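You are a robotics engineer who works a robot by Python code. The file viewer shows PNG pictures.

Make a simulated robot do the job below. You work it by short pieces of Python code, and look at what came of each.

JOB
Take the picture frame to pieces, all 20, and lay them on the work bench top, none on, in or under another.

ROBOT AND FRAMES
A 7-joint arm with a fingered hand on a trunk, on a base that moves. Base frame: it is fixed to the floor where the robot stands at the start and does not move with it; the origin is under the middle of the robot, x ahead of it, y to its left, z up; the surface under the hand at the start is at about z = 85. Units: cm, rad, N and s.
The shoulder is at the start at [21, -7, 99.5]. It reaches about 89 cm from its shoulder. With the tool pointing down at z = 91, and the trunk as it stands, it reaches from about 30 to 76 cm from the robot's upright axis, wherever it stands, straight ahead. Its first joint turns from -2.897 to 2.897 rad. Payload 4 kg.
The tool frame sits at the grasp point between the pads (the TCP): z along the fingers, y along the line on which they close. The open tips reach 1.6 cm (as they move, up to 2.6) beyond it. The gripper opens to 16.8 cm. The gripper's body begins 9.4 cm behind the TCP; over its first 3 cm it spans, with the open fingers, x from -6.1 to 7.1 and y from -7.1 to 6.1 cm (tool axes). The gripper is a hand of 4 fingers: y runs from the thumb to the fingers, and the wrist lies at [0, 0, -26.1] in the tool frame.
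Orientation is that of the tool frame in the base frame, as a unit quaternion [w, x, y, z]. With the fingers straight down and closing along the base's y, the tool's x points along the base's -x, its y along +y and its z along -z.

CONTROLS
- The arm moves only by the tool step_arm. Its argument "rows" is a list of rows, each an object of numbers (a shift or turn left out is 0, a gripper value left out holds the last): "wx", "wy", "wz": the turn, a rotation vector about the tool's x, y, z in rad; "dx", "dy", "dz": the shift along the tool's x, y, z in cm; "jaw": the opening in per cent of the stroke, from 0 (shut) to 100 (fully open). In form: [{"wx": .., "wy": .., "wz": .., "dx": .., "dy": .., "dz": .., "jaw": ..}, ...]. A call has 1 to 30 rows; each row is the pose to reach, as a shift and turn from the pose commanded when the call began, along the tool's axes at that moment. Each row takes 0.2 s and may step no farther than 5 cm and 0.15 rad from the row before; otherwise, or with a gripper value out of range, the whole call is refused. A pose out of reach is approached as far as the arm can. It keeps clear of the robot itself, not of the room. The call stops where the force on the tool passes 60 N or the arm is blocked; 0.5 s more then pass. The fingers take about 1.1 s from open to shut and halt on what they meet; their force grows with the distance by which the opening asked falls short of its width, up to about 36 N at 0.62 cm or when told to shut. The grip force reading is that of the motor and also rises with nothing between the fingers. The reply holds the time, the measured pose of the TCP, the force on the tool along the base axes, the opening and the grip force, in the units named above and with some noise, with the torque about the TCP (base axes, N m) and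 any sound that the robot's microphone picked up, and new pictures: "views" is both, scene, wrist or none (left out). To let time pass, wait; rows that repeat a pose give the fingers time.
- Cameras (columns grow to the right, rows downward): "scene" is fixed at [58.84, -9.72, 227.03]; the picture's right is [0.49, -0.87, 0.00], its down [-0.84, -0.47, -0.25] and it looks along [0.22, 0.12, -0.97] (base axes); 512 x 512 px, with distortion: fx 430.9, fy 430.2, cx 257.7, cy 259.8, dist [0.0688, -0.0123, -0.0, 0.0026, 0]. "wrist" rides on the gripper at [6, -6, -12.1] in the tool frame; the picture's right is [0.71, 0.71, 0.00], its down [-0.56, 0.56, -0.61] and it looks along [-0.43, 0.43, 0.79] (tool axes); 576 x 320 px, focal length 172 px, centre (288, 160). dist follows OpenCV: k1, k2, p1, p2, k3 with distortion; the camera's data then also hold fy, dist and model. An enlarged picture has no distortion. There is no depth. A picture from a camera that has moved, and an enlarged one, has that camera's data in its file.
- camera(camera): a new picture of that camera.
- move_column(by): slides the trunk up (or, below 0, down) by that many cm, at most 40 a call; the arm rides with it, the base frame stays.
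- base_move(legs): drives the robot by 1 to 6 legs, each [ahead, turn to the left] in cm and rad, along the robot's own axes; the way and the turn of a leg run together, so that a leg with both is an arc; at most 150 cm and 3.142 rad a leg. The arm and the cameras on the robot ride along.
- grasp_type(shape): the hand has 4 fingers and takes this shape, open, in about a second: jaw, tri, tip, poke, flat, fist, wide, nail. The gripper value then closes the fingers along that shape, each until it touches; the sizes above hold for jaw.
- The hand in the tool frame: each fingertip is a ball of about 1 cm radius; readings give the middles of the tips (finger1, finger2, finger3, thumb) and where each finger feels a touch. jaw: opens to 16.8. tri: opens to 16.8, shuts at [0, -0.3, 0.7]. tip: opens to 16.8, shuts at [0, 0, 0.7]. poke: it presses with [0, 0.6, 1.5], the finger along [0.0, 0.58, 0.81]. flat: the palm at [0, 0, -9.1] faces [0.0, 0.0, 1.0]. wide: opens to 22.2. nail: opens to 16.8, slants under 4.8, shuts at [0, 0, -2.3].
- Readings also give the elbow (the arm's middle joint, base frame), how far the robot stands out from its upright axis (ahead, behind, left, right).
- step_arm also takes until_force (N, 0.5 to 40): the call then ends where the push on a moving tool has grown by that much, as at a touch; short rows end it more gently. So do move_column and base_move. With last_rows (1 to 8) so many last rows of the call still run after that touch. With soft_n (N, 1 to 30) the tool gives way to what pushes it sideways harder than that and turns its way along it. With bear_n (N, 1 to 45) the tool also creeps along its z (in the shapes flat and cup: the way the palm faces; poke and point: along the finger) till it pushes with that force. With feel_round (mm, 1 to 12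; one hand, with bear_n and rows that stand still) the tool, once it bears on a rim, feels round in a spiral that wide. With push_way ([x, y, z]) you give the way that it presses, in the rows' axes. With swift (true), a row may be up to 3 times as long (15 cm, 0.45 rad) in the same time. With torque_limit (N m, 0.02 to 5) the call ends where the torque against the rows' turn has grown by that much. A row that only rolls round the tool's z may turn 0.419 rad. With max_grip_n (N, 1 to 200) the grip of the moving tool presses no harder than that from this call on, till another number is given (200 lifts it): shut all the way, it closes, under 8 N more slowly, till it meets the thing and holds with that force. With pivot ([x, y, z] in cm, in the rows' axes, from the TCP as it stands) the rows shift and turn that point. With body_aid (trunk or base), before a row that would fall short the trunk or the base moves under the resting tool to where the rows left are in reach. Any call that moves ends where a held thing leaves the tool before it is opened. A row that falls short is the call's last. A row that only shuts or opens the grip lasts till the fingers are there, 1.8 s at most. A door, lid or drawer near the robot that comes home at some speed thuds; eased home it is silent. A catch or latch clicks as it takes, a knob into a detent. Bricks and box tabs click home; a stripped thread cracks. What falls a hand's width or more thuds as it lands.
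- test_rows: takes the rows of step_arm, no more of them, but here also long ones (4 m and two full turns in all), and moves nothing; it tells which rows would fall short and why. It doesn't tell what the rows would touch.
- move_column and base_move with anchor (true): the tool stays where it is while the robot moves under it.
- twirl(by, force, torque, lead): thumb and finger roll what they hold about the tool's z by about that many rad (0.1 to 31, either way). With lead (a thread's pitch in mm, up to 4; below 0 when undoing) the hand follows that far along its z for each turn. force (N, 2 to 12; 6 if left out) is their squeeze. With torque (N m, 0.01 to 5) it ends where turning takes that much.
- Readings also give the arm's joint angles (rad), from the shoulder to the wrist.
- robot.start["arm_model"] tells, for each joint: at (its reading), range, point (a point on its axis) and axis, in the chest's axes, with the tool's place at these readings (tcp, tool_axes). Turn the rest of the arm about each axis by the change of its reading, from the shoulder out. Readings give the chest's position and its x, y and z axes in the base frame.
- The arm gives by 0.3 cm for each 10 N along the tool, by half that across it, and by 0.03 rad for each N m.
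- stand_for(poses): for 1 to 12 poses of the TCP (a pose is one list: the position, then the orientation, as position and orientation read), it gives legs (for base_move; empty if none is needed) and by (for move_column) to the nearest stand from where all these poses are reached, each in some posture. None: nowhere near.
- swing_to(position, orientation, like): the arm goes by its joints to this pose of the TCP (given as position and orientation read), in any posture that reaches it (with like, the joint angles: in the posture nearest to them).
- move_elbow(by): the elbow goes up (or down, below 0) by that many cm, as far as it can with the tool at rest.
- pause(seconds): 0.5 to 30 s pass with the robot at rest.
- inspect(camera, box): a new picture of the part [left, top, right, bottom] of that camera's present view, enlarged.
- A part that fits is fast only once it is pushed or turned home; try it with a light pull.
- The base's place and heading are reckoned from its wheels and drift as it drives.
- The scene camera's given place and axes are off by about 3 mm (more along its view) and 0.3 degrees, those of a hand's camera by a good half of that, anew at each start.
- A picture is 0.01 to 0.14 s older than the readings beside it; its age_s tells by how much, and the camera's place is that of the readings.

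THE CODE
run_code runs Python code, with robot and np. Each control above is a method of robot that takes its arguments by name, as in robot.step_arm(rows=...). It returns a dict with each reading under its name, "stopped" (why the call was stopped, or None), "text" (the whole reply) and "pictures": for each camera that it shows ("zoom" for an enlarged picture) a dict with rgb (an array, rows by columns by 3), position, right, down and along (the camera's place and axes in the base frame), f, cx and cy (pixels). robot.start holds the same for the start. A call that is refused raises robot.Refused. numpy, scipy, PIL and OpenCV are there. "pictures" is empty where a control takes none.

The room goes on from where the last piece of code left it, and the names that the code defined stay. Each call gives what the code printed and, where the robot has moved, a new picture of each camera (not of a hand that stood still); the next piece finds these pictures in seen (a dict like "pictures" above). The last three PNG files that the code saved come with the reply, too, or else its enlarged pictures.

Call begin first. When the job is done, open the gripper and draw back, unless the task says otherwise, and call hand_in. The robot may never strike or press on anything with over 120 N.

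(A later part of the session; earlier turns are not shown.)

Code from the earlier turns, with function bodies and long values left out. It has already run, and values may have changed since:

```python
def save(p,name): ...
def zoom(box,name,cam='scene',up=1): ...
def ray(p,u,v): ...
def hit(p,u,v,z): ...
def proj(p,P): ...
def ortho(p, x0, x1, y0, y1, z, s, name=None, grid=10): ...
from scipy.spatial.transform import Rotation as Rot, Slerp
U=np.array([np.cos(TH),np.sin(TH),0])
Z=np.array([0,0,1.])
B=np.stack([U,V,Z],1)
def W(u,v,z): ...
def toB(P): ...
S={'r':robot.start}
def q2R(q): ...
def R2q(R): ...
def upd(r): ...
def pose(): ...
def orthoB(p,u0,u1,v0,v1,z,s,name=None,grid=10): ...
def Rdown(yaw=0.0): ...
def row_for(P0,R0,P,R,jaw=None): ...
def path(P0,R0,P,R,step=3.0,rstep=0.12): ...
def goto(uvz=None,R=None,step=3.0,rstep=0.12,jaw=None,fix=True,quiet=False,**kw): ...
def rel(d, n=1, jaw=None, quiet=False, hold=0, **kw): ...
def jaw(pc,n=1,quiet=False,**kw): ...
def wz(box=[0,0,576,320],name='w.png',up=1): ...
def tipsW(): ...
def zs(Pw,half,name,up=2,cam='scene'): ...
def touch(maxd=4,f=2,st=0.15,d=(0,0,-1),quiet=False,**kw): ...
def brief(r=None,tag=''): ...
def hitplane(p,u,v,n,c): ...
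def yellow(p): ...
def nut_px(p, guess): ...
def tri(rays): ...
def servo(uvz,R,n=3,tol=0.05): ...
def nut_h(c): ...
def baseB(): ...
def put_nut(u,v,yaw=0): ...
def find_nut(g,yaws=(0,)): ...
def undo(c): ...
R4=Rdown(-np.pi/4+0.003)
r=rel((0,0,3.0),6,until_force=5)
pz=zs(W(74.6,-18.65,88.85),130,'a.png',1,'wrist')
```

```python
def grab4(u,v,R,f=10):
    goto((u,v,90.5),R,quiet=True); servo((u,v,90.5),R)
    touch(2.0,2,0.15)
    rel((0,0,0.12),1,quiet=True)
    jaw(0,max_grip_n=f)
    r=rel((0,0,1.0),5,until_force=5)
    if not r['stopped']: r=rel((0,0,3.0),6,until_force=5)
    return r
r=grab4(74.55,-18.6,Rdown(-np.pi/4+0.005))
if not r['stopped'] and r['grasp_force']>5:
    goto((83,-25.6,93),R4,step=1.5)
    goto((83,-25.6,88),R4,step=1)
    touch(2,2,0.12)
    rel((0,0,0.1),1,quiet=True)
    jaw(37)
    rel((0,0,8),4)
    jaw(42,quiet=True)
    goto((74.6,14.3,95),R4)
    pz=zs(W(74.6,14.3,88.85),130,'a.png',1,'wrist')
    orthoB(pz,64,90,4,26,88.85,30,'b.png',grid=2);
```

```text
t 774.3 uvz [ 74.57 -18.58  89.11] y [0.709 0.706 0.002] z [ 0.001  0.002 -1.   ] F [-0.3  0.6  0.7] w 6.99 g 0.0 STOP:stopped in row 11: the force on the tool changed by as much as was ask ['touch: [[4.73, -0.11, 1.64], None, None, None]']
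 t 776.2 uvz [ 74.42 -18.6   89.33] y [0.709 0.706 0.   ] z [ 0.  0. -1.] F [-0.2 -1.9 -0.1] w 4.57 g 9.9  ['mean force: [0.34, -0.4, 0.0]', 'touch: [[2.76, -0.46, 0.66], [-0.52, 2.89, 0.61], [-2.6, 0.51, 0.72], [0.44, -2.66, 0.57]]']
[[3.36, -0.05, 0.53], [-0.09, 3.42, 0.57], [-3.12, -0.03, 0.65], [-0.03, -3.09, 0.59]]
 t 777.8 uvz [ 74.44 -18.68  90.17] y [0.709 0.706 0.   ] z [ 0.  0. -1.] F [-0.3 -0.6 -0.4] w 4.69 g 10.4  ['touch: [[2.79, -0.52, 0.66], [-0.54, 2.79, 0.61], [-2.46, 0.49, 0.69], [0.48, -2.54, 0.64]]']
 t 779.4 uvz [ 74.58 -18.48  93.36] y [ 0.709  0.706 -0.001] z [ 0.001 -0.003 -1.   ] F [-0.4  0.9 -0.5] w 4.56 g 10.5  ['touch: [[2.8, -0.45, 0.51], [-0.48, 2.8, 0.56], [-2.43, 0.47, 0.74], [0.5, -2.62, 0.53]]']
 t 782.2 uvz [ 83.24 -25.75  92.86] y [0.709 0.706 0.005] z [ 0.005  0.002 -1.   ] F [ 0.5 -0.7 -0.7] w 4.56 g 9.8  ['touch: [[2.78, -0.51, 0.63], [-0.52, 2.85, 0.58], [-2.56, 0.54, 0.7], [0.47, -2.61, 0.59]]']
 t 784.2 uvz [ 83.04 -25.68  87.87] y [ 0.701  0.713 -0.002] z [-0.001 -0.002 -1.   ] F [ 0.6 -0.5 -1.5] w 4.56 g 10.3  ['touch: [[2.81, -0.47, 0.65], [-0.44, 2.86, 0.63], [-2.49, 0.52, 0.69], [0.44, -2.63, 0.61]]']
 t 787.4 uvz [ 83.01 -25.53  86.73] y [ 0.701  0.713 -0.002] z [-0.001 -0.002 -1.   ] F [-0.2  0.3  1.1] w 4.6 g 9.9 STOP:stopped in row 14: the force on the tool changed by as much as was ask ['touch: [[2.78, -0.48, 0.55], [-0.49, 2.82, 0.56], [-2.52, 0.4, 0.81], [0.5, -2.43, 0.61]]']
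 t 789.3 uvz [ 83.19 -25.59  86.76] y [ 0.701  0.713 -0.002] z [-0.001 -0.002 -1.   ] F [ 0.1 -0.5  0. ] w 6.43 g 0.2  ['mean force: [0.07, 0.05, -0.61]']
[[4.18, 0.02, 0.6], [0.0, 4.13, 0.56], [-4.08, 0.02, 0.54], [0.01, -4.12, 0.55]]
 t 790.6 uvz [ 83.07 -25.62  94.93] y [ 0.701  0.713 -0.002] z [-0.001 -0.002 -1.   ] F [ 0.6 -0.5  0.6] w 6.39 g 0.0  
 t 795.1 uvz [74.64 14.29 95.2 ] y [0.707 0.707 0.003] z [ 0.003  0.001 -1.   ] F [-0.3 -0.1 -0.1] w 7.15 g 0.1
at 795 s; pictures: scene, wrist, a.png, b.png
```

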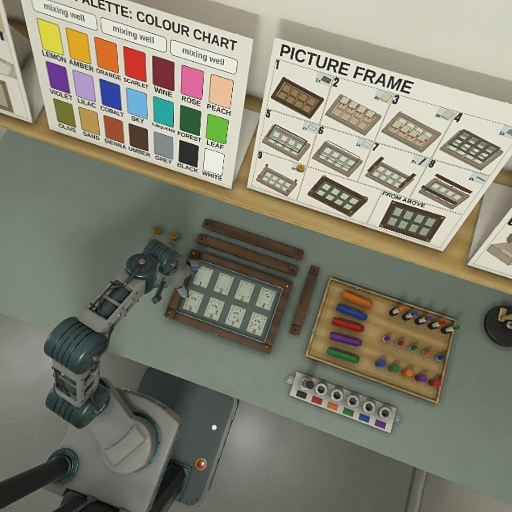

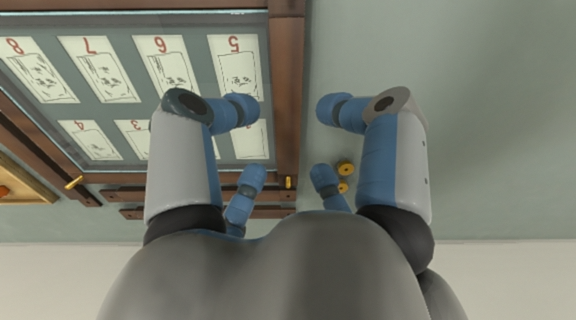

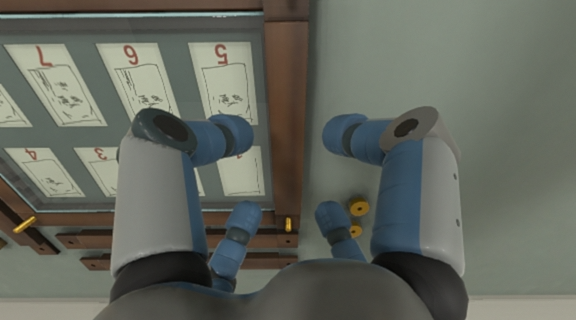

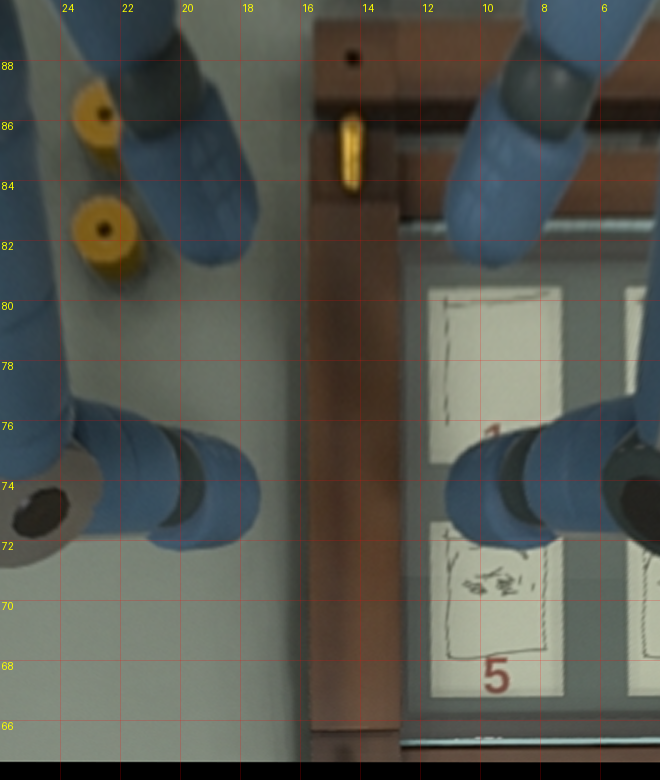

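```python
P0,R0=pose()
R5=Rdown(np.pi/4)
for tgt in [(94.5,30,91),(94.5,30,87)]:
    print(tgt,robot.test_rows(rows=[row_for(P0,R0,W(*tgt),R5)])['text'][:130])
r=grab4(74.5,14.22,Rdown(-np.pi/4+0.003))
if not r['stopped'] and r['grasp_force']>5:
    goto((78,28,94),R4,step=1.5,fix=False)
    goto((80,30,93),R5,step=1.5,rstep=0.08)
    goto((94.5,30,90.5),R5,step=1.5)
    wz(name='a.png')
```

```text
(94.5, 30, 91) would fall short: row 1 (row 1: the arm can't take that pose from this posture; short by 0.4 cm and 0.017 rad; no clear posture re
(94.5, 30, 87) every row is in reach
fingertips at the last pose, as now bent (base frame): [[85.4, 42.0, 86.3], [84.3, 48.3, 86.3], [90.6, 49.3,
 t 801.1 uvz [74.33 14.13 89.23] y [ 0.707  0.707 -0.001] z [ 0.003 -0.004 -1.   ] F [0.8 0.6 0. ] w 7.14 g 0.1 STOP:stopped in row 11: the force on the tool changed by as much as was ask ['touch: [None, None, None, [0.19, -4.78, 1.73]]']
 t 803.0 uvz [74.29 14.27 89.24] y [0.707 0.707 0.001] z [ 0.002 -0.001 -1.   ] F [-0.2 -0.2  0.2] w 4.91 g 9.9  ['mean force: [0.12, -0.18, 0.11]', 'touch: [[2.8, -0.49, 0.62], [-0.45, 2.78, 0.6], [-2.57, 0.51, 0.59], [0.49, -2.56, 0.66]]']
[[3.32, 0.11, 0.62], [0.07, 3.26, 0.56], [-3.11, -0.01, 0.61], [0.03, -3.09, 0.57]]
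 t 804.6 uvz [74.34 14.17 90.24] y [0.707 0.707 0.001] z [ 0.004 -0.002 -1.   ] F [-0.3 -0.6 -0.2] w 4.79 g 10.0  ['touch: [[2.79, -0.4, 0.6], [-0.51, 2.84, 0.57], [-2.63, 0.52, 0.55], [0.51, -2.65, 0.6]]']
 t 806.1 uvz [74.19 14.16 93.34] y [0.707 0.707 0.001] z [ 0.004 -0.002 -1.   ] F [ 0.3  0.7 -0.5] w 4.79 g 10.6  ['touch: [[2.82, -0.44, 0.63], [-0.51, 2.76, 0.55], [-2.63, 0.63, 0.56], [0.51, -2.54, 0.57]]']
 t 808.6 uvz [78.   28.06 94.02] y [0.703 0.711 0.001] z [-0.003  0.004 -1.   ] F [-0.6  0.1 -0.8] w 4.79 g 10.1  ['touch: [[2.78, -0.47, 0.57], [-0.44, 2.77, 0.62], [-2.64, 0.47, 0.61], [0.55, -2.61, 0.65]]']
 t 814.0 uvz [79.97 29.87 92.84] y [-0.706  0.709 -0.004] z [ 0.003 -0.003 -1.   ] F [-0.2  0.1 -0.6] w 4.83 g 10.2  ['touch: [[2.73, -0.53, 0.58], [-0.5, 2.85, 0.65], [-2.57, 0.51, 0.64], [0.54, -2.59, 0.61]]']
 t 817.9 uvz [94.34 29.97 90.49] y [-0.711  0.703  0.003] z [-0.003  0.001 -1.   ] F [-0.9  0.3 -0.1] w 4.84 g 10.3  ['touch: [[2.78, -0.57, 0.66], [-0.5, 2.8, 0.66], [-2.6, 0.49, 0.65], [0.53, -2.58, 0.61]]', "out of reach, approached as far as the arm can: row 1 (row 1: the arm can't take that pose from this posture; short by 0.4 cm and 0.0 rad)"]
at 818 s; pictures: scene, wrist, a.png
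```

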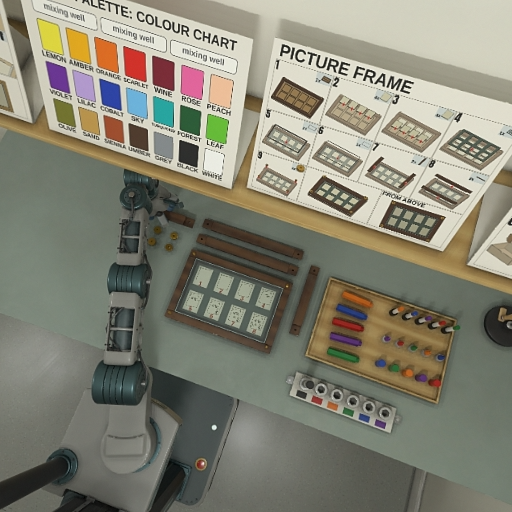

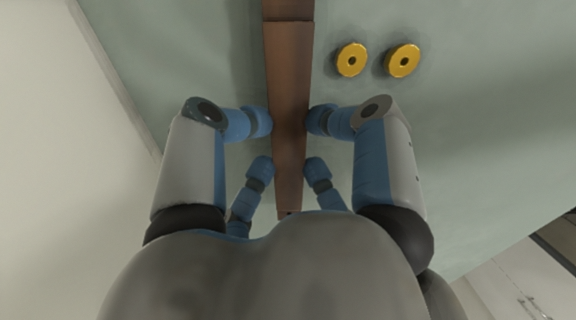

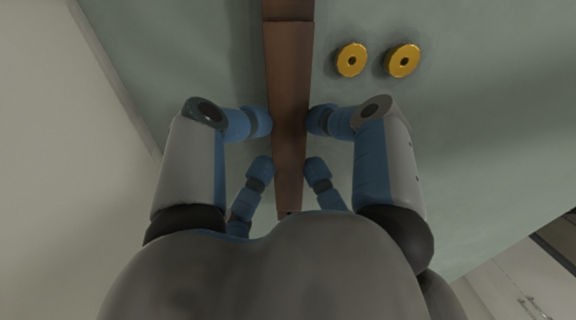

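```python
goto((94.6,30,87.8),R5,step=1)
touch(2,2,0.12)
rel((0,0,0.1),1,quiet=True)
jaw(36)
rel((0,0,3),3)
rel((-10,0,5),5)
goto((60,35,105),Rdown(0),fix=False)
pz=zoom([155,235,300,360],'a.png',up=2)
```

```text
t 819.8 uvz [94.57 30.09 87.89] y [-0.706  0.708 -0.   ] z [ 0.003  0.003 -1.   ] F [-0.5 -0.3 -0.1] w 4.81 g 10.2  ['touch: [[2.68, -0.46, 0.57], [-0.48, 2.83, 0.57], [-2.63, 0.49, 0.6], [0.44, -2.66, 0.53]]']
 t 822.8 uvz [94.51 30.06 86.69] y [-0.706  0.708  0.002] z [-0.001  0.002 -1.   ] F [-0.3 -0.6  1.3] w 4.83 g 10.1 STOP:stopped in row 12: the force on the tool changed by as much as was ask ['touch: [[2.8, -0.47, 0.58], [-0.53, 2.78, 0.65], [-2.58, 0.52, 0.58], [0.54, -2.68, 0.65]]']
 t 824.5 uvz [94.55 29.92 86.7 ] y [-0.706  0.709  0.001] z [ 0.001  0.003 -1.   ] F [-0.7 -0.3 -0.3] w 6.29 g 0.1  ['mean force: [-0.1, -0.07, -0.39]']
[[4.07, -0.01, 0.63], [0.02, 3.95, 0.58], [-4.02, -0.04, 0.65], [0.03, -4.04, 0.57]]
 t 825.8 uvz [94.57 29.83 89.73] y [-0.706  0.708 -0.002] z [ 0.004  0.001 -1.   ] F [ 0.2 -0.   0.3] w 6.28 g 0.1  
 t 827.2 uvz [84.63 29.84 94.83] y [-0.706  0.709 -0.   ] z [ 0.003  0.003 -1.   ] F [-0.1 -0.3  1.1] w 6.28 g 0.0  
 t 829.7 uvz [ 60.06  34.97 105.06] y [-0.     1.     0.002] z [ 0.     0.002 -1.   ] F [ 0.2  0.1 -0.9] w 6.28 g 0.0
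at 830 s; pictures: scene, wrist, a.png
```

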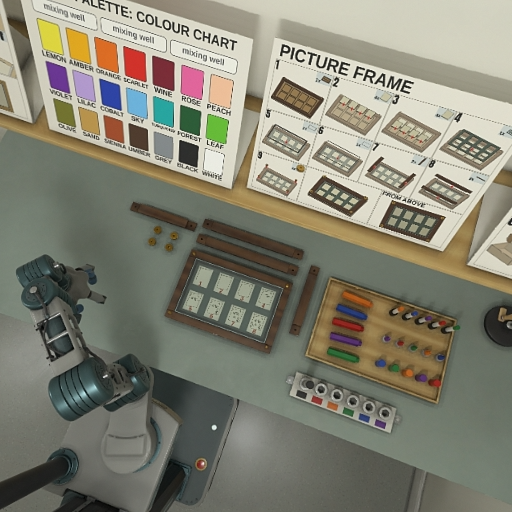

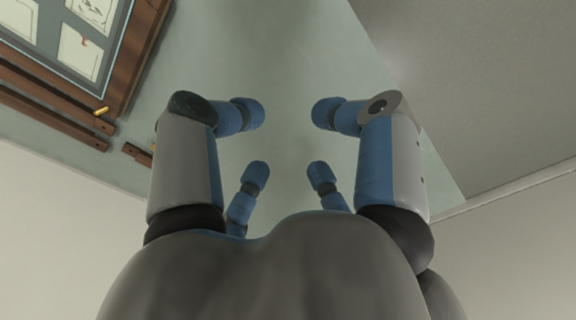

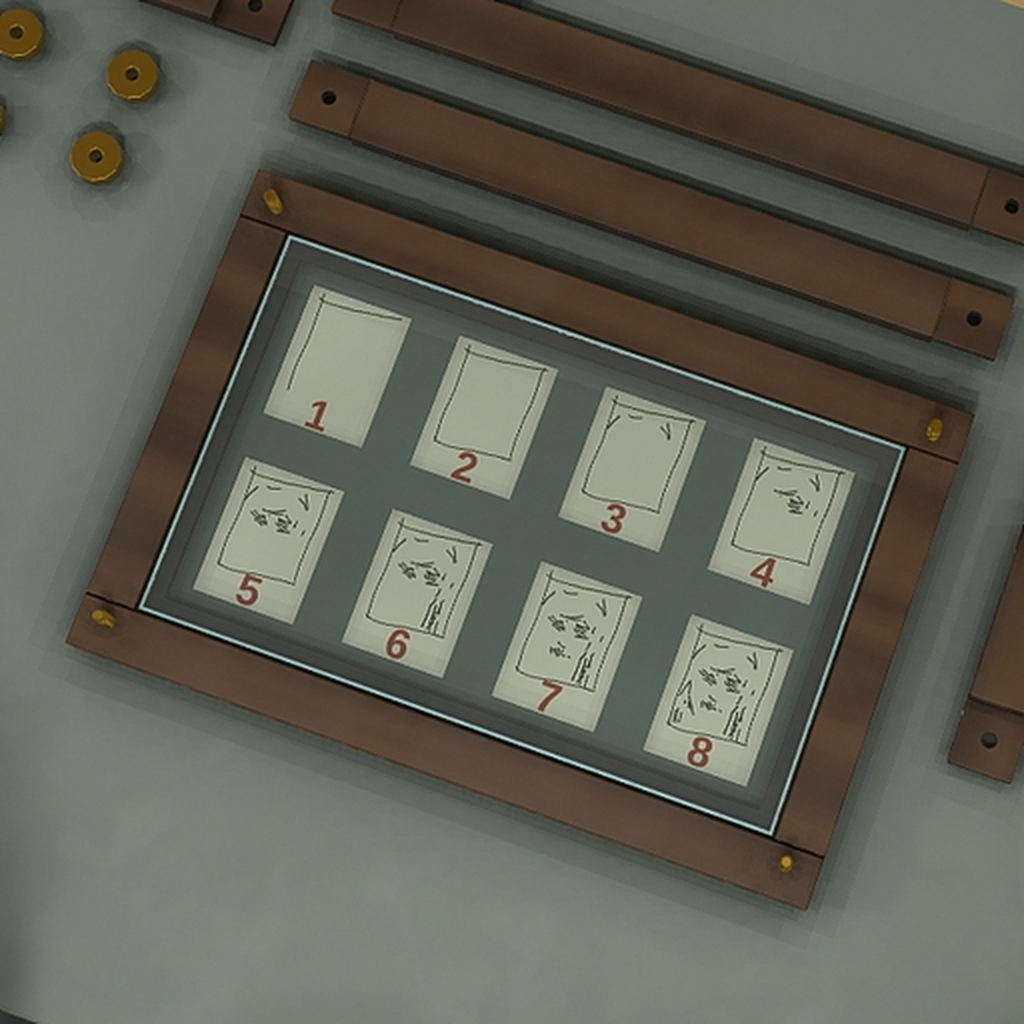

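```python
goto((44,-2,104),Rdown(-np.pi/4),fix=False)
goto((42,-2,96),Rdown(-np.pi/4))
jaw(100,quiet=True)
p=robot.camera(camera='wrist')['pictures']['wrist']
pz=wz([108,0,468,200],'a.png',2)
orthoB(pz,38,68,-22,18,85,25,'b.png',grid=2); print(toB(pz['position']))
```

```text
t 834.7 uvz [ 44.1   -2.09 104.27] y [ 0.706  0.708 -0.004] z [-0.006  0.001 -1.   ] F [-0.3  0.1 -0.6] w 6.28 g 0.1  
 t 836.5 uvz [42.08 -2.04 96.23] y [ 0.71   0.704 -0.002] z [-0.001 -0.002 -1.   ] F [-0.1  0.1  0.4] w 6.25 g 0.0  
[ 33.55009695  -1.90976294 108.3       ]
at 838 s; pictures: scene, wrist, a.png, b.png
```

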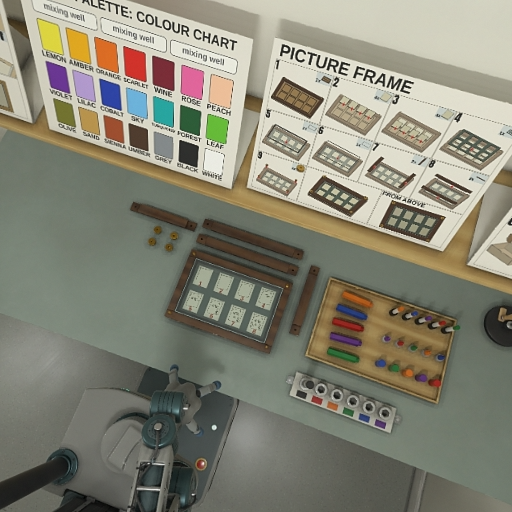

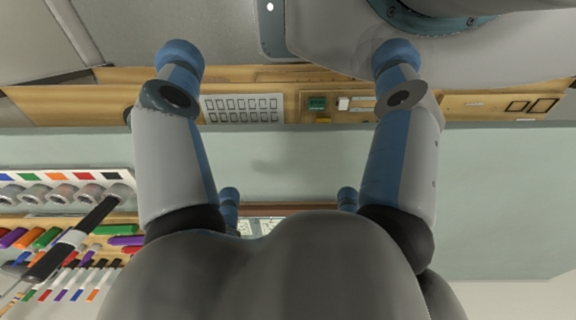

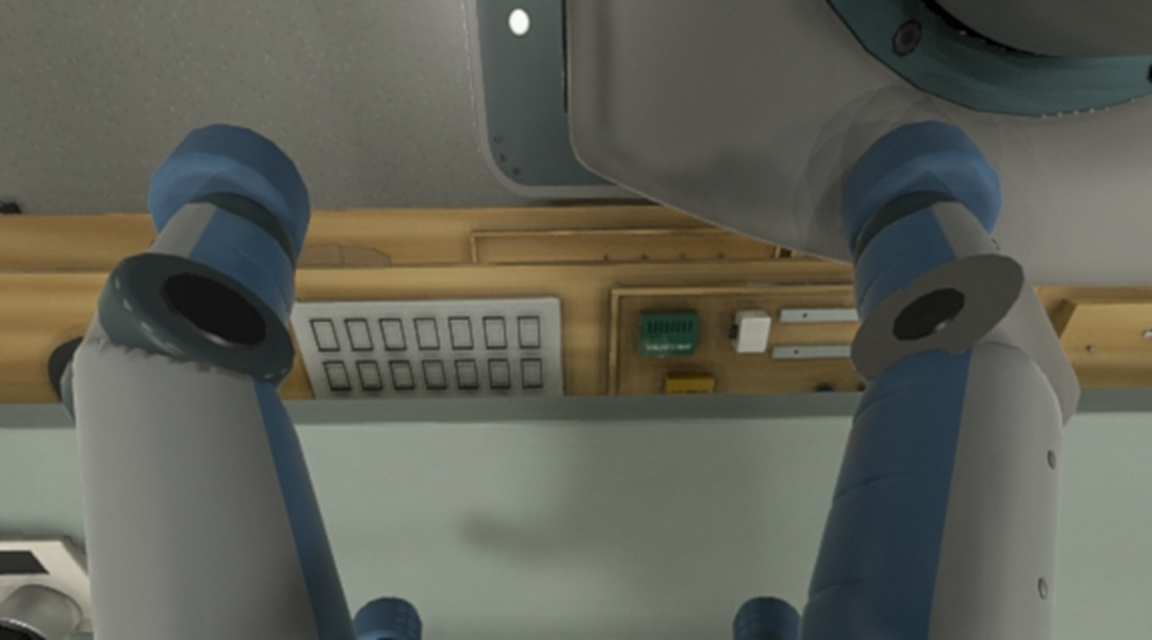

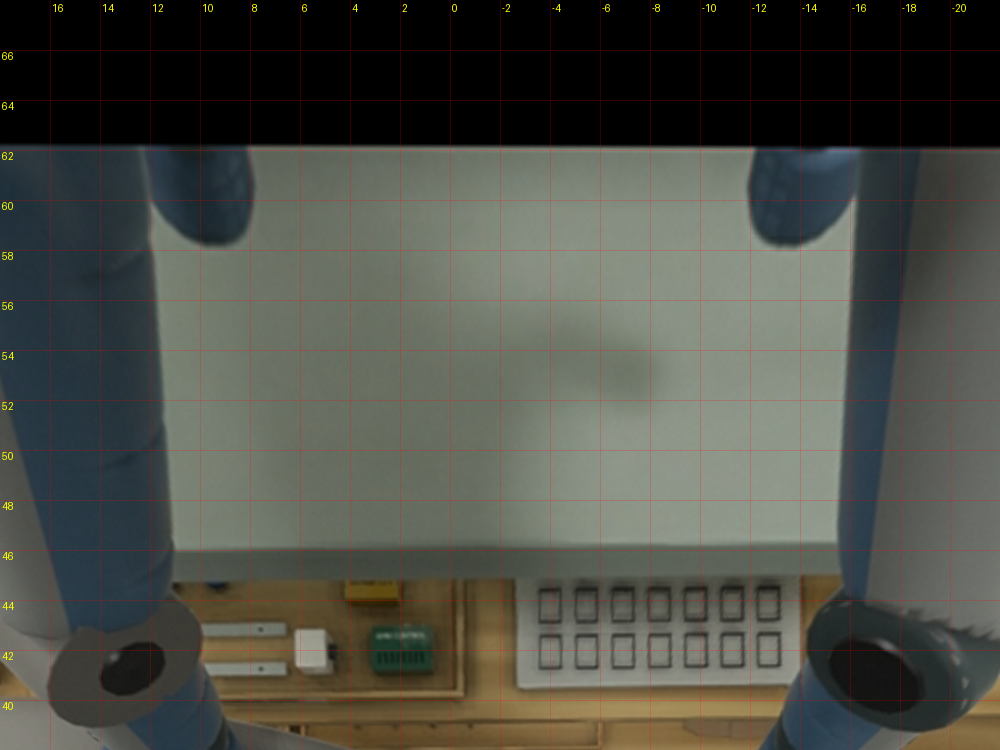

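```python
goto((55,-2,104),Rdown(-np.pi/4),fix=False)
goto((75,-2,100),Rdown(0),fix=False)
r=upd(robot.grasp_type(shape='tip')); jaw(85,quiet=True)
goto((88.1,-2.2,91.5),Rdown(0))
print([toB(t).round(2) for t in tipsW()])
pz=wz([108,0,468,200],'a.png',2)
orthoB(pz,80,96,-14,10,87.35,35,'b.png',grid=1); print(toB(pz['position']))
```

```text
t 839.4 uvz [ 54.72  -1.98 104.06] y [0.712 0.703 0.001] z [-0.001  0.003 -1.   ] F [-0.4  0.5 -0.5] w 16.73 g 0.2  
 t 841.3 uvz [ 75.06  -1.84 100.13] y [-0.01   1.    -0.002] z [ 0.004 -0.002 -1.   ] F [-0.7 -1.3  0.4] w 16.73 g 0.0  
 t 845.8 uvz [88.18 -2.46 91.62] y [-0.006  1.     0.001] z [ 0.008  0.001 -1.   ] F [0.1 0.4 0.4] w 14.34 g 0.1  
[array([75.79, -2.57, 92.78]), array([88.14,  5.56, 90.94]), array([100.53,  -2.38,  93.04]), array([ 88.23, -10.47,  90.92])]
[ 81.99442655  -8.43410431 103.79      ]
at 846 s; pictures: scene, wrist, a.png, b.png
```

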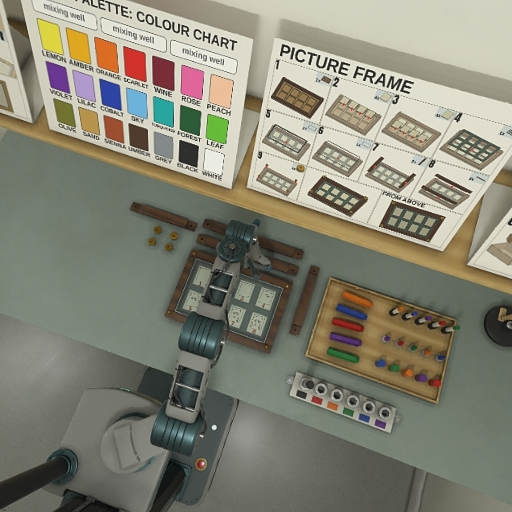

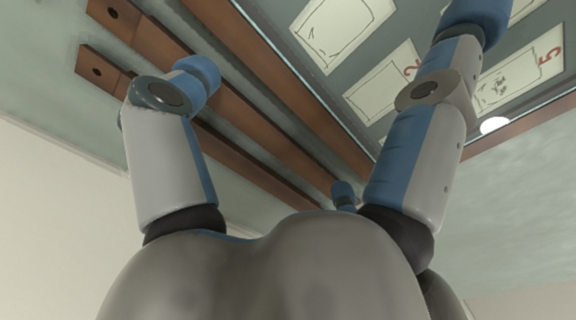

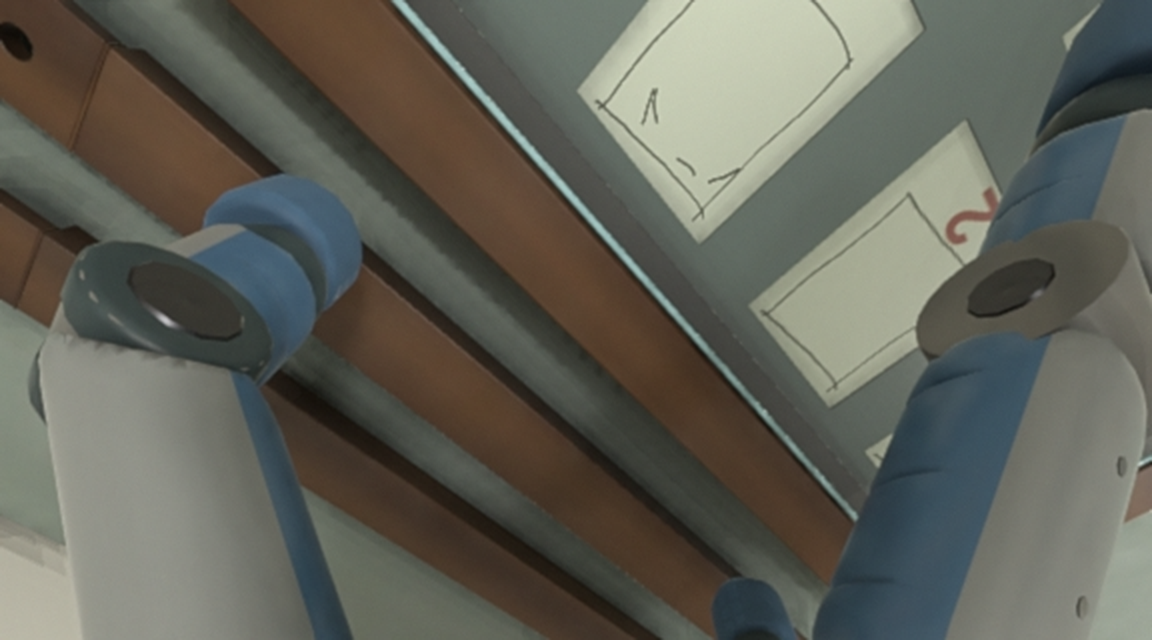

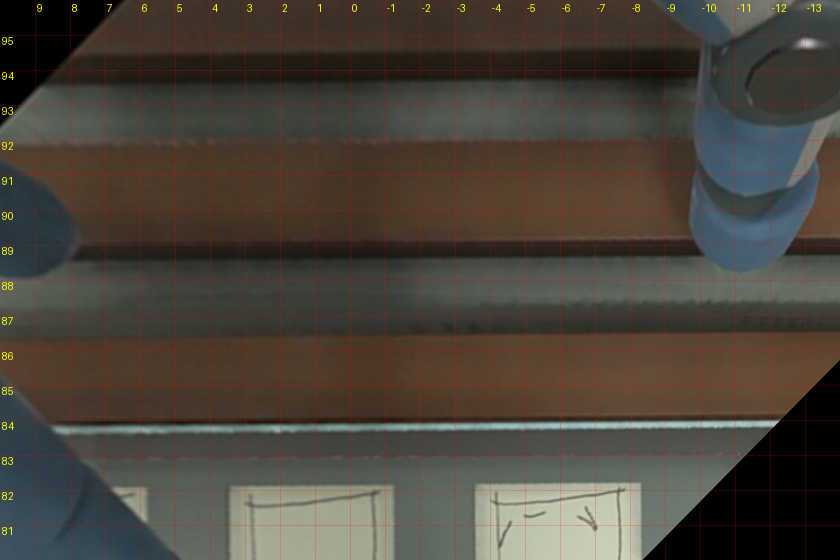

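```python
servo((88.0,-2.2,91.3),Rdown(0)); 
r=touch(3.9,2,0.3)
if not r['stopped']:
    r=rel((-1.5,0,0),6,until_force=12)
    r=rel((-2,0,0),6,until_force=15)
    print(r['fingertips'])
```

```text
t 850.4 uvz [88.12 -2.02 87.48] y [-0.     1.    -0.002] z [-0.    -0.002 -1.   ] F [-0.1 -0.3  0. ] w 14.34 g 0.0  
 t 852.0 uvz [86.82 -2.03 87.57] y [-0.     1.    -0.004] z [ 0.006 -0.004 -1.   ] F [ 6.  -0.1 -1. ] w 14.21 g 0.0  ['touch: [None, [0.84, 8.06, 0.25], None, [0.88, -8.16, 0.26]]']
 t 853.9 uvz [84.94 -2.02 87.54] y [ 0.002  1.    -0.001] z [ 0.006 -0.001 -1.   ] F [ 7.1 -0.4 -0.4] w 14.16 g 0.0  ['touch: [None, [0.82, 8.12, 0.31], None, [0.79, -8.08, 0.29]]']
[[12.38, -0.03, -1.26], [0.0, 8.14, 0.68], [-12.36, 0.01, -1.32], [0.03, -8.09, 0.6]]
at 854 s; pictures: scene, wrist
```

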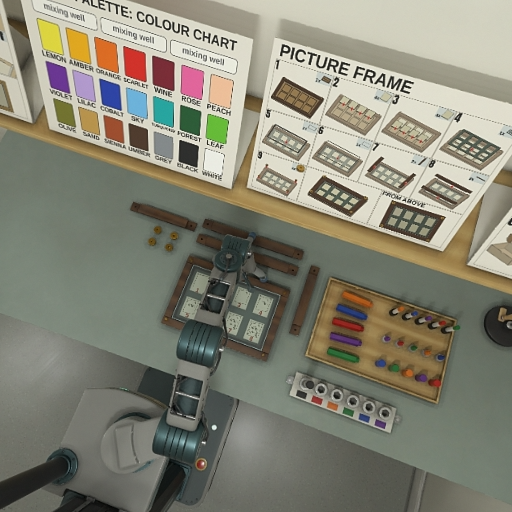

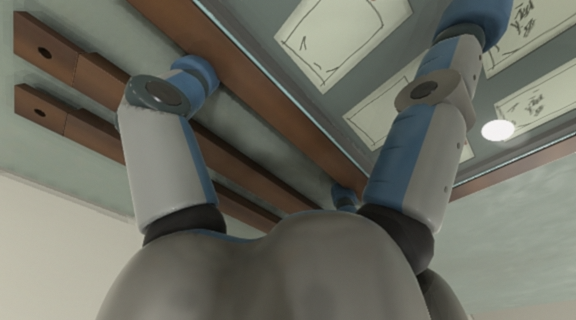

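```python
r=rel((-12,0,0),24,until_force=15)
rel((1,0,0),2,quiet=True)
rel((0,0,8),4)
r=upd(robot.base_move(legs=[[-12,0]])); brief(); print(baseB())
```

```text
t 859.2 uvz [72.87 -2.11 87.79] y [ 0.002  1.    -0.002] z [ 0.006 -0.003 -1.   ] F [6.2 0.2 0.1] w 14.07 g 0.8  ['touch: [None, [0.75, 7.69, 0.32], None, [0.75, -7.72, 0.4]]']
 t 861.4 uvz [73.52 -2.02 95.63] y [ 0.002  1.    -0.002] z [-0.    -0.002 -1.   ] F [-0.1 -0.1 -0.4] w 14.48 g 0.0  
 t 862.9 uvz [61.38 -2.24 95.66] y [ 0.002  1.    -0.002] z [-0.    -0.002 -1.   ] F [-0.4 -0.3 -1.2] w 14.48 g 0.1  
[8.45049169 8.39209688 0.00511533]
at 863 s; pictures: scene, wrist
```

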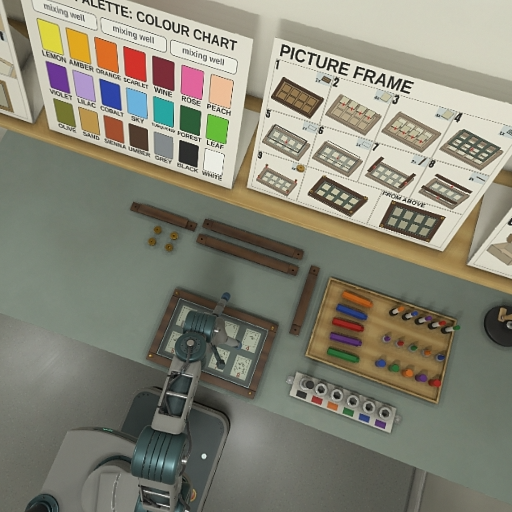

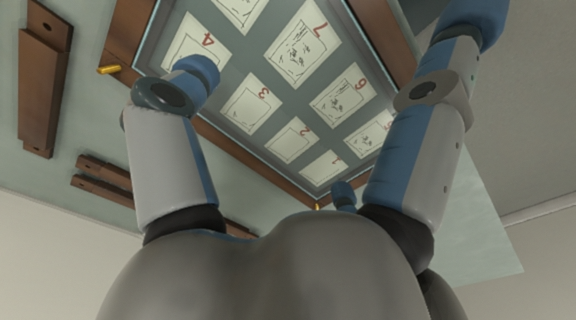

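```python
def sceneB(u0,u1,v0,v1,z,s,name,grid=2):
    p=robot.camera(camera='scene')['pictures']['scene']
    c=np.array([proj(p,W(a,b,z)) for a in (u0,u1) for b in (v0,v1)])
    l,t=np.clip(np.floor(c.min(0)),0,511); r_,b_=np.clip(np.ceil(c.max(0)),1,512)
    pz=robot.inspect(camera='scene',box=[int(l),int(t),int(r_),int(b_)])['pictures']['zoom']
    orthoB(pz,u0,u1,v0,v1,z,s,name,grid); return pz
pz=sceneB(42,54,8,22,85,50,'a.png',1)
pz=sceneB(42,54,-27,-13,85,50,'b.png',1)
```

```text
at 863 s; pictures: a.png, b.png
```

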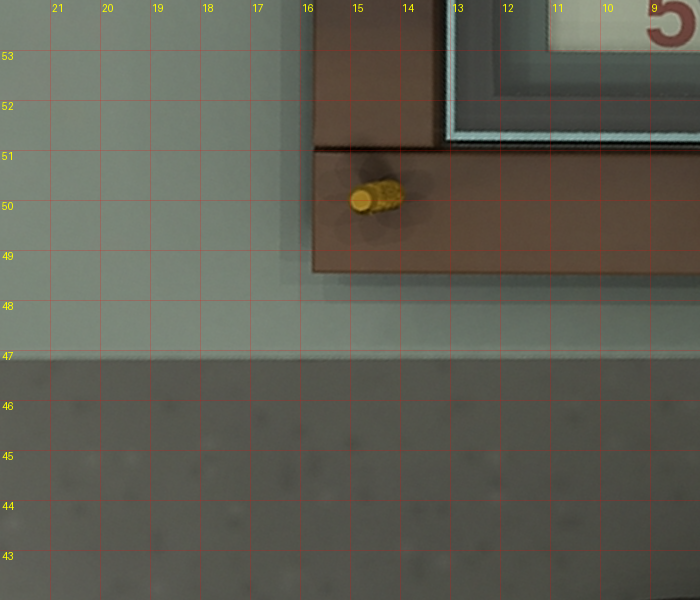

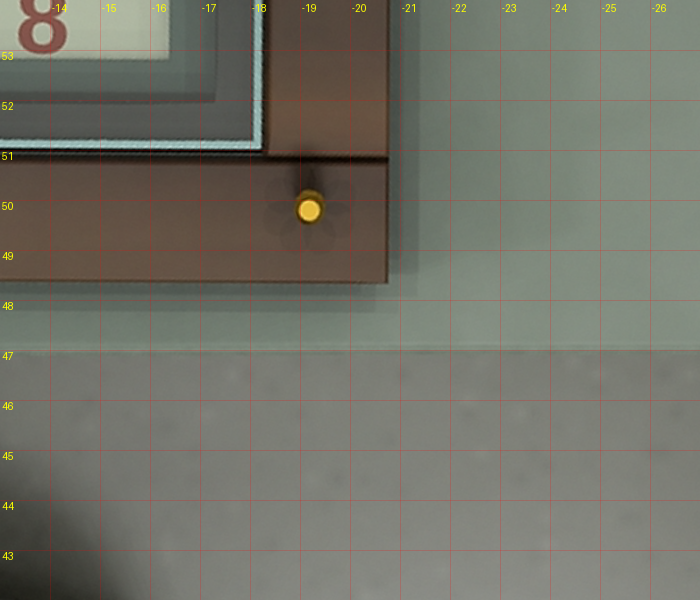

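```python
def Rplate(beta,flip=False):
    # beta: pitch of the tool below the level (0: along +U, pi/2: straight down); camera on top unless flip
    z=np.cos(beta)*U-np.sin(beta)*Z; a=np.sin(beta)*U+np.cos(beta)*Z
    if flip: a=-a
    b=np.cross(z,a)
    return np.stack([(a+b)/np.sqrt(2),(b-a)/np.sqrt(2),z],1)
def arc(F,r,h,beta):
    # TCP r back along the plate from the pivot F=(u,z), h above it
    return np.array([F[0]-r*np.cos(beta)+h*np.sin(beta), F[1]+r*np.sin(beta)+h*np.cos(beta)])
print(np.allclose(Rplate(np.pi/2),Rdown(np.radians(-225))),np.allclose(Rplate(np.pi/2,True),Rdown(np.radians(-45))))
def test(poses,shift=(0,0,0)):
    P0,R0=pose()
    rows=[row_for(P0,R0,W(*(np.array(p)+shift)),R) for p,R in poses]
    return robot.test_rows(rows=rows)['text'].split('fingertips at')[0].strip()
bb=baseB()
for bu,bv in [(-20,8),(-14,8),(-8,8),(-8,20),(-14,-2)]:
    sh=np.array([bb[0]-bu,bb[1]-bv,0])
    poses=[((55,-2,103),Rdown(a)) for a in (0,-1.3,-2.6,-3.93)]
    for b in np.radians([75,60,45,30,15,0]):
        a=arc((62,85),17.9,1.18,b); poses.append(((min(a[0],55),-2,a[1]),Rplate(b)))
    poses.append(((34,-2,86.2),Rplate(0))); poses.append(((44,-2,86.2),Rplate(0)))
    for b in np.radians([15,30,45,60,75,90]):
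        a=arc((62,85),17.9,1.18,b); poses.append(((a[0],-2,a[1]),Rplate(b)))
    print(bu,bv,test(poses,sh)[:900],'\n')
```

```text
True True
-20 8 would fall short: row 1, 2, 3, 4, 5, 6, 7, 8, 9, 10, 11, 12, 13, 14, 15, 16, 17, 18 (row 1: the arm can't take that pose from this posture; short by 1.7 cm and 0.0 rad; no clear posture reaches the last pose from here; it does with the base 10.0 cm ahead and 0.0 to the left; it does with the tool turned by [0.087, -0.524, 0.0] rad about the base axes; with body_aid the robot looks for a place from which the rows are in reach) 

-14 8 would fall short: row 4, 6, 7, 8, 9, 10, 11, 12, 13, 14, 15, 16, 17, 18 (row 4: joint 7 at its end (1 is at the shoulder); short by 0.2 cm and 0.279 rad; no clear posture reaches the last pose from here; it does with the base 10.0 cm ahead and 0.0 to the left; it does with the tool turned by [0.052, -0.262, 0.0] rad about the base axes; with body_aid the robot looks for a place from which the rows are in reach) 

-8 8 would fall short: row 6, 7, 8, 9, 10, 11, 12, 13, 14, 15, 16, 17, 18 (row 6: joint 4, 5 at its end (1 is at the shoulder); short by 1.2 cm and 0.192 rad; another posture of the arm reaches the last pose; with body_aid the robot looks for a place from which the rows are in reach) 

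-8 20 would fall short: row 4, 6, 7, 8, 9, 10, 11, 12, 13, 14, 15, 16, 17, 18 (row 4: joint 7 at its end (1 is at the shoulder); short by 0.2 cm and 0.052 rad; no clear posture reaches the last pose from here; it does with the base 10.0 cm ahead and 0.0 to the left; it does with the tool turned by [0.052, -0.262, 0.0] rad about the base axes; with body_aid the robot looks for a place from which the rows are in reach) 

-14 -2 would fall short: row 6, 7, 8, 9, 10, 11, 12, 13, 14, 15, 16, 17, 18 (row 6: joint 4, 5 at its end (1 is at the shoulder); short by 1.2 cm and 0.192 rad; no clear posture reaches the last pose from here; it does with the base 10.0 cm ahead and 0.0 to the left; it does with the tool turned by [0.052, -0.262, 0.0] rad about the base axes; with body_aid the robot looks for a place from which the rows are in reach)
at 863 s; pictures: scene, wrist
```

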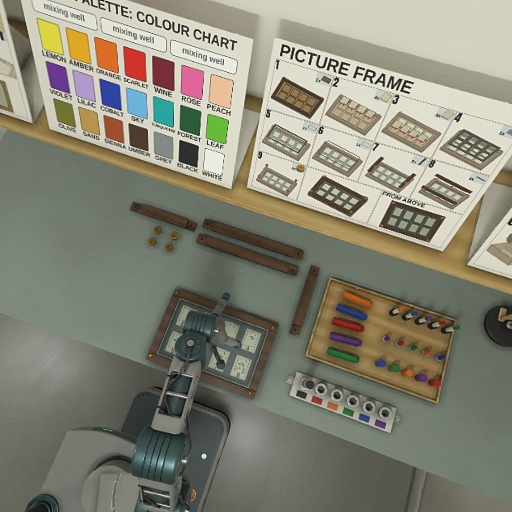

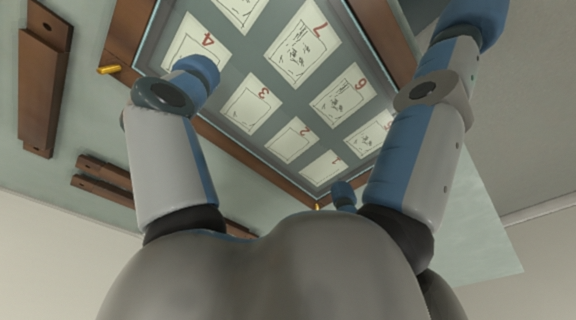

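```python
from scipy.optimize import least_squares
AM=robot.start['arm_model']; q0=np.array(AM['at']); RNG=np.array(AM['range']); PT=np.array(AM['point']); AX=np.array(AM['axis']); AX/=np.linalg.norm(AX,axis=1)[:,None]
def fk(q,all=False):
    Rr=np.eye(3); t=np.zeros(3); pts=[]
    for i in range(7):
        pts.append(Rr@PT[i]+t)
        Ri=Rot.from_rotvec(AX[i]*(q[i]-q0[i])).as_matrix()
        t=Rr@(PT[i]-Ri@PT[i])+t; Rr=Rr@Ri
    P=Rr@np.array(AM['tcp'])+t; R=Rr@np.array(AM['tool_axes']).T
    return (P,R,pts) if all else (P,R)
r=S['r']; C=np.array(r['chest axes']).T; Pf,Rf=fk(r['joint angles']); print(C@Pf+r['chest position'],r['position'],r['joint angles'])
def ik(P,R,qs,w=0.3):
    def f(q):
        p,r_=fk(q); return np.r_[p-P,30*Rot.from_matrix(r_.T@R).as_rotvec(),w*(q-qs)*0.1]
    s=least_squares(f,np.clip(qs,RNG[:,0]+.051,RNG[:,1]-.051),bounds=(RNG[:,0]+.05,RNG[:,1]-.05))
    return s.x,np.linalg.norm(s.fun[:6])
def plan(bu,bv,cz,betas,flip=False,qs=None,v=-2,F=(62,85),r_=17.9,h=1.18,verbose=True):
    qs=np.array([0,0,0,1.5,0,0.5,2.3 if not flip else -0.8]) if qs is None else qs; out=[]
    for b in betas:
        a=arc(F,r_,h,np.radians(b)); P=np.array([a[0]-bu,v-bv,a[1]-cz]); R=B.T@Rplate(np.radians(b),flip)
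        qs,e=ik(P,R,qs); out.append((b,qs,e))
        if verbose: print(b,qs.round(2),round(e,2),'elbow',fk(qs,True)[2][3].round(0))
    return out
for bu,cz in [(-20,80),(-20,90),(-10,85),(-10,95),(-28,90),(-28,100)]:
    print(bu,cz); plan(bu,-2,cz,[0,15,30,45,60,75,90])
```

```text
[60.71019658  8.20488153 95.67840529] [60.87, 8.17, 95.66] [1.244, -1.367, 0.463, 1.566, 0.003, 1.115, -1.445]
-20 80
0 [ 0.71 -1.38 -0.06  2.52  0.83 -0.64  2.95] 2.32 elbow [20. -9. 26.]
15 [ 0.73 -1.39 -0.22  2.25  0.64 -0.11  2.63] 0.0 elbow [ 17. -12.  26.]
30 [ 0.69 -1.21 -0.15  1.79  0.5   0.46  2.4 ] 0.0 elbow [ 18. -11.  26.]
45 [ 0.48 -0.84  0.1   1.19  0.51  1.04  2.16] 0.0 elbow [26. -6. 26.]
60 [-0.    0.    0.58  0.26 -0.    1.73  2.36] 2.17 elbow [40.  0. 20.]
75 [-0.    0.    0.63  0.26 -0.    1.77  2.36] 10.34 elbow [41.  0. 19.]
90 [-0.    0.    0.69  0.26 -0.    1.81  2.36] 18.06 elbow [42.  0. 18.]
-20 90
0 [ 1.77 -2.31  0.76  1.78  0.76 -0.79  2.95] 1.17 elbow [20. -6. 17.]
15 [ 1.69 -2.22  0.48  1.76  0.54 -0.31  2.69] 0.0 elbow [17. -9. 22.]
30 [ 1.51 -2.    0.38  1.5   0.44  0.25  2.5 ] 0.0 elbow [ 19. -10.  23.]
45 [ 1.15 -1.6   0.42  1.13  0.46  0.81  2.34] 0.0 elbow [25. -9. 23.]
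60 [ 0.38 -0.63  0.45  0.82  0.55  1.33  2.04] 0.0 elbow [36. -3. 22.]
75 [-0.    0.    0.76  0.26 -0.    1.75  2.36] 5.15 elbow [43.  0. 16.]
90 [-0.    0.    0.82  0.26 -0.    1.79  2.36] 13.17 elbow [44.  0. 15.]
-10 85
0 [ 1.69 -2.31  0.28  2.28  0.76 -0.76  2.95] 4.51 elbow [ 13. -10.  24.]
15 [ 1.46 -2.31  0.03  2.22  0.83 -0.2   2.86] 0.0 elbow [ 11. -13.  26.]
30 [ 1.35 -2.09 -0.05  1.88  0.66  0.33  2.54] 0.0 elbow [ 11. -15.  26.]
45 [ 1.12 -1.75  0.07  1.42  0.69  0.86  2.28] 0.0 elbow [ 18. -12.  26.]
60 [ 0.19 -0.49  0.06  1.15  0.81  1.37  1.82] 0.0 elbow [27. -2. 26.]
75 [-0.    0.    0.57  0.31 -0.    1.96  2.36] 2.14 elbow [40.  0. 20.]
90 [-0.    0.    0.63  0.35 -0.    1.96  2.36] 9.66 elbow [41.  0. 19.]
-10 95
0 [ 1.87 -2.31  0.65  2.17  0.63 -1.09  2.95] 6.48 elbow [18. -8. 19.]
15 [ 1.62 -2.31  0.3   2.24  0.71 -0.49  2.95] 2.02 elbow [14. -9. 24.]
30 [ 1.52 -2.18  0.14  2.03  0.56  0.03  2.71] 0.0 elbow [ 13. -12.  25.]
45 [ 1.34 -1.9   0.16  1.66  0.46  0.57  2.51] 0.0 elbow [ 16. -12.  25.]
60 [ 1.01 -1.48  0.3   1.23  0.49  1.08  2.32] 0.0 elbow [25. -9. 24.]
75 [ 0.03 -0.1   0.34  1.03  0.32  1.51  2.1 ] 0.0 elbow [35.  0. 24.]
90 [-0.    0.    0.81  0.28 -0.    1.96  2.36] 4.49 elbow [44.  0. 15.]
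-28 90
0 [-0.05 -0.05  0.41  2.52  0.47 -1.33  2.82] 0.0 elbow [36.  2. 23.]
15 [ 0.14 -0.27 -0.    2.4   0.15 -0.56  2.47] 0.0 elbow [26. -2. 26.]
30 [ 0.15 -0.25 -0.04  2.03  0.09  0.11  2.4 ] 0.0 elbow [25. -2. 26.]
45 [ 0.12 -0.18  0.19  1.44  0.06  0.72  2.36] 0.0 elbow [31. -1. 25.]
60 [-0.    0.    0.81  0.26 -0.    1.52  2.36] 1.52 elbow [44.  0. 16.]
75 [-0.    0.    0.83  0.26 -0.    1.57  2.36] 10.05 elbow [44.  0. 15.]
90 [-0.    0.    0.87  0.26 -0.    1.61  2.36] 18.26 elbow [45.  0. 14.]
-28 100
0 [ 0.01 -0.01  0.83  2.38 -0.02 -1.64  2.34] 0.0 elbow [44. -0. 15.]
15 [-0.    0.01  0.35  2.45 -0.01 -0.97  2.35] 0.0 elbow [35.  0. 23.]
30 [-0.01  0.01  0.13  2.22 -0.   -0.25  2.35] 0.0 elbow [30.  0. 26.]
45 [-0.    0.01  0.22  1.75 -0.    0.39  2.36] 0.0 elbow [32.  0. 25.]
60 [-0.    0.    0.6   0.95 -0.    1.07  2.36] 0.0 elbow [40.  0. 20.]
75 [-0.    0.    0.98  0.26 -0.    1.51  2.36] 6.21 elbow [46.  0. 12.]
90 [-0.    0.    1.01  0.26 -0.    1.56  2.36] 14.64 elbow [47.  0. 11.]
at 863 s; pictures: none, as the robot has not moved
```

```python
goto((74.5,-2.1,92),Rdown(0))
r=touch(4.5,2,0.3)
if not r['stopped']:
    r=rel((-3,0,0),8,until_force=15)
    u=toB(pose()[0])[0]
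    r=rel((62.75-u,0,0),20,until_force=15)
    rel((1,0,0),2,quiet=True)
    rel((0,0,12),5)
    goto((60,25,108),Rdown(0),fix=False)
pz=sceneB(35,66,-25,20,87.35,22,'a.png',2)
```

```text
t 864.9 uvz [74.47 -2.05 91.98] y [ 0.002  1.    -0.002] z [-0.    -0.002 -1.   ] F [0.4 0.1 0. ] w 14.48 g 0.1  
 t 868.3 uvz [74.62 -1.92 87.47] y [ 0.002  1.    -0.002] z [-0.    -0.002 -1.   ] F [-0.1 -1.1  0.9] w 14.48 g 0.1  
 t 870.5 uvz [71.99 -1.96 87.52] y [ 0.002  1.    -0.   ] z [ 0.004 -0.    -1.   ] F [ 6.6  0.1 -1.4] w 14.16 g 0.0  ['touch: [None, [0.81, 8.07, 0.33], None, [0.84, -8.12, 0.34]]']
 t 875.0 uvz [62.33 -1.92 87.44] y [-0.     1.    -0.001] z [ 0.008 -0.001 -1.   ] F [ 3.   0.1 -0.1] w 14.09 g 0.0  ['touch: [None, [0.85, 8.05, 0.33], None, [0.74, -8.09, 0.33]]']
 t 877.3 uvz [63.34 -1.92 99.54] y [0.002 1.    0.002] z [ 0.004  0.002 -1.   ] F [-0.5 -0.5  0.4] w 14.24 g 0.0  
 t 879.8 uvz [ 60.02  24.91 107.94] y [ 0.002  1.    -0.   ] z [ 0.004 -0.    -1.   ] F [-0.5 -0.2  1.1] w 14.24 g 0.0
at 880 s; pictures: scene, wrist, a.png
```

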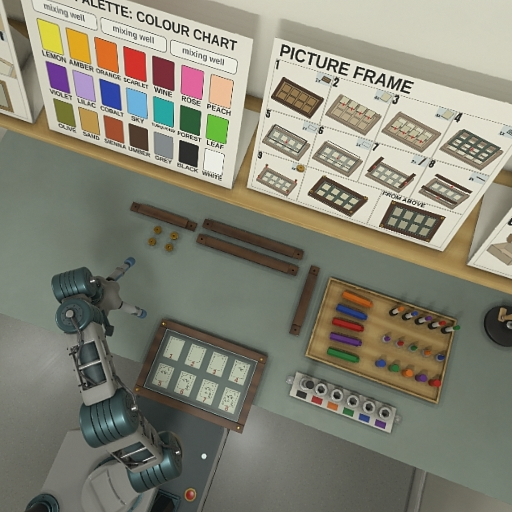

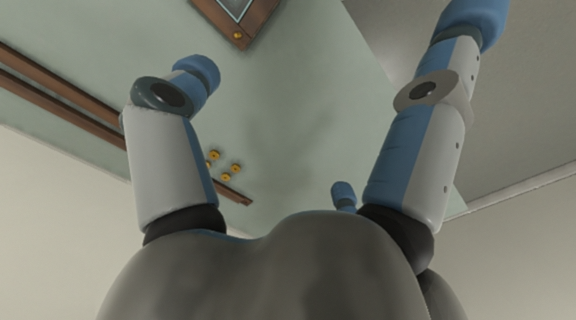

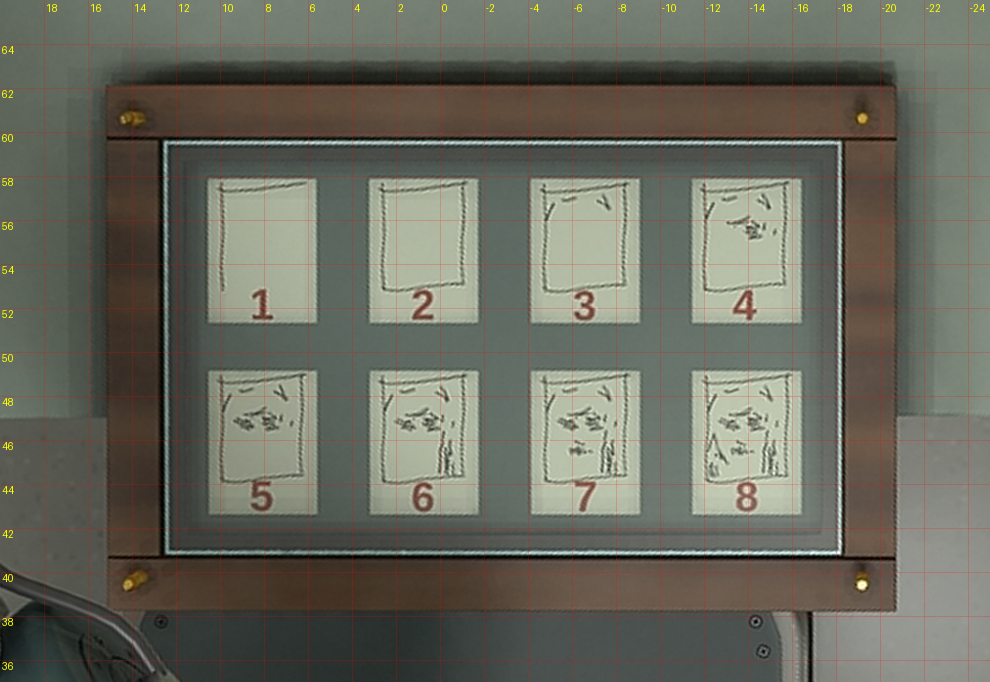

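```python
r=upd(robot.grasp_type(shape='jaw')); jaw(50,quiet=True)
r=upd(robot.base_move(legs=[[-15,0],[0,0.36],[-30,0],[0,-0.365]])); brief(); bb=baseB(); print(bb)
print(S['r']['joint angles'],S['r']['chest position'])
for u_,z_ in [(28,86.2),(34,86.2),(44,86.2)]:
  for cz in (95,100,105):
    q,e=ik(np.array([u_-bb[0],-2-bb[1],z_-cz]),B.T@Rplate(0),np.array([0,0,0.8,2.2,0,-1.5,2.35])); print(u_,cz,q.round(2),round(e,2))
plan(bb[0],bb[1],100,[0,15,30,45,50],F=(61.7,85));
```

```text
t 888.0 uvz [ 17.18  13.84 108.01] y [0.008 1.    0.   ] z [ 0.  0. -1.] F [-0.1 -0.9 -0.9] w 8.4 g 0.2  
[-34.99097295  -2.4087989    0.00411533]
[0.651, -1.335, 0.391, 1.232, 0.007, 1.518, -0.89] [-33.89, -8.32, 109.08]
28 95 [-0.69  0.89  0.78  2.52  0.62 -1.83  2.95] 2.77
28 100 [-0.57  0.8   0.93  2.52  0.63 -1.95  2.95] 0.34
28 105 [-0.66  0.9   1.11  2.36  0.64 -1.96  2.95] 0.72
34 95 [-0.34  0.37  0.67  2.52  0.6  -1.62  2.95] 0.26
34 100 [-0.02  0.01  0.83  2.49 -0.01 -1.75  2.34] 0.0
34 105 [-0.02  0.01  1.06  2.36 -0.01 -1.85  2.34] 0.0
44 95 [-0.02  0.02  0.69  2.19  0.   -1.31  2.36] 0.0
44 100 [-0.02  0.02  0.88  2.11 -0.01 -1.42  2.35] 0.0
44 105 [-0.02  0.02  1.07  2.   -0.01 -1.5   2.35] 0.0
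0 [-0.02  0.02  0.88  2.12 -0.03 -1.43  2.33] 0.0 elbow [45.  0. 14.]
15 [-0.03  0.04  0.5   2.17 -0.01 -0.83  2.35] 0.0 elbow [38.  0. 21.]
30 [-0.03  0.03  0.34  1.92 -0.   -0.17  2.35] 0.0 elbow [35.  0. 23.]
45 [-0.02  0.02  0.48  1.38  0.    0.5   2.36] 0.0 elbow [38.  0. 22.]
50 [-0.02  0.02  0.6   1.1   0.    0.74  2.36] 0.0 elbow [40.  0. 20.]
at 888 s; pictures: scene, wrist
```

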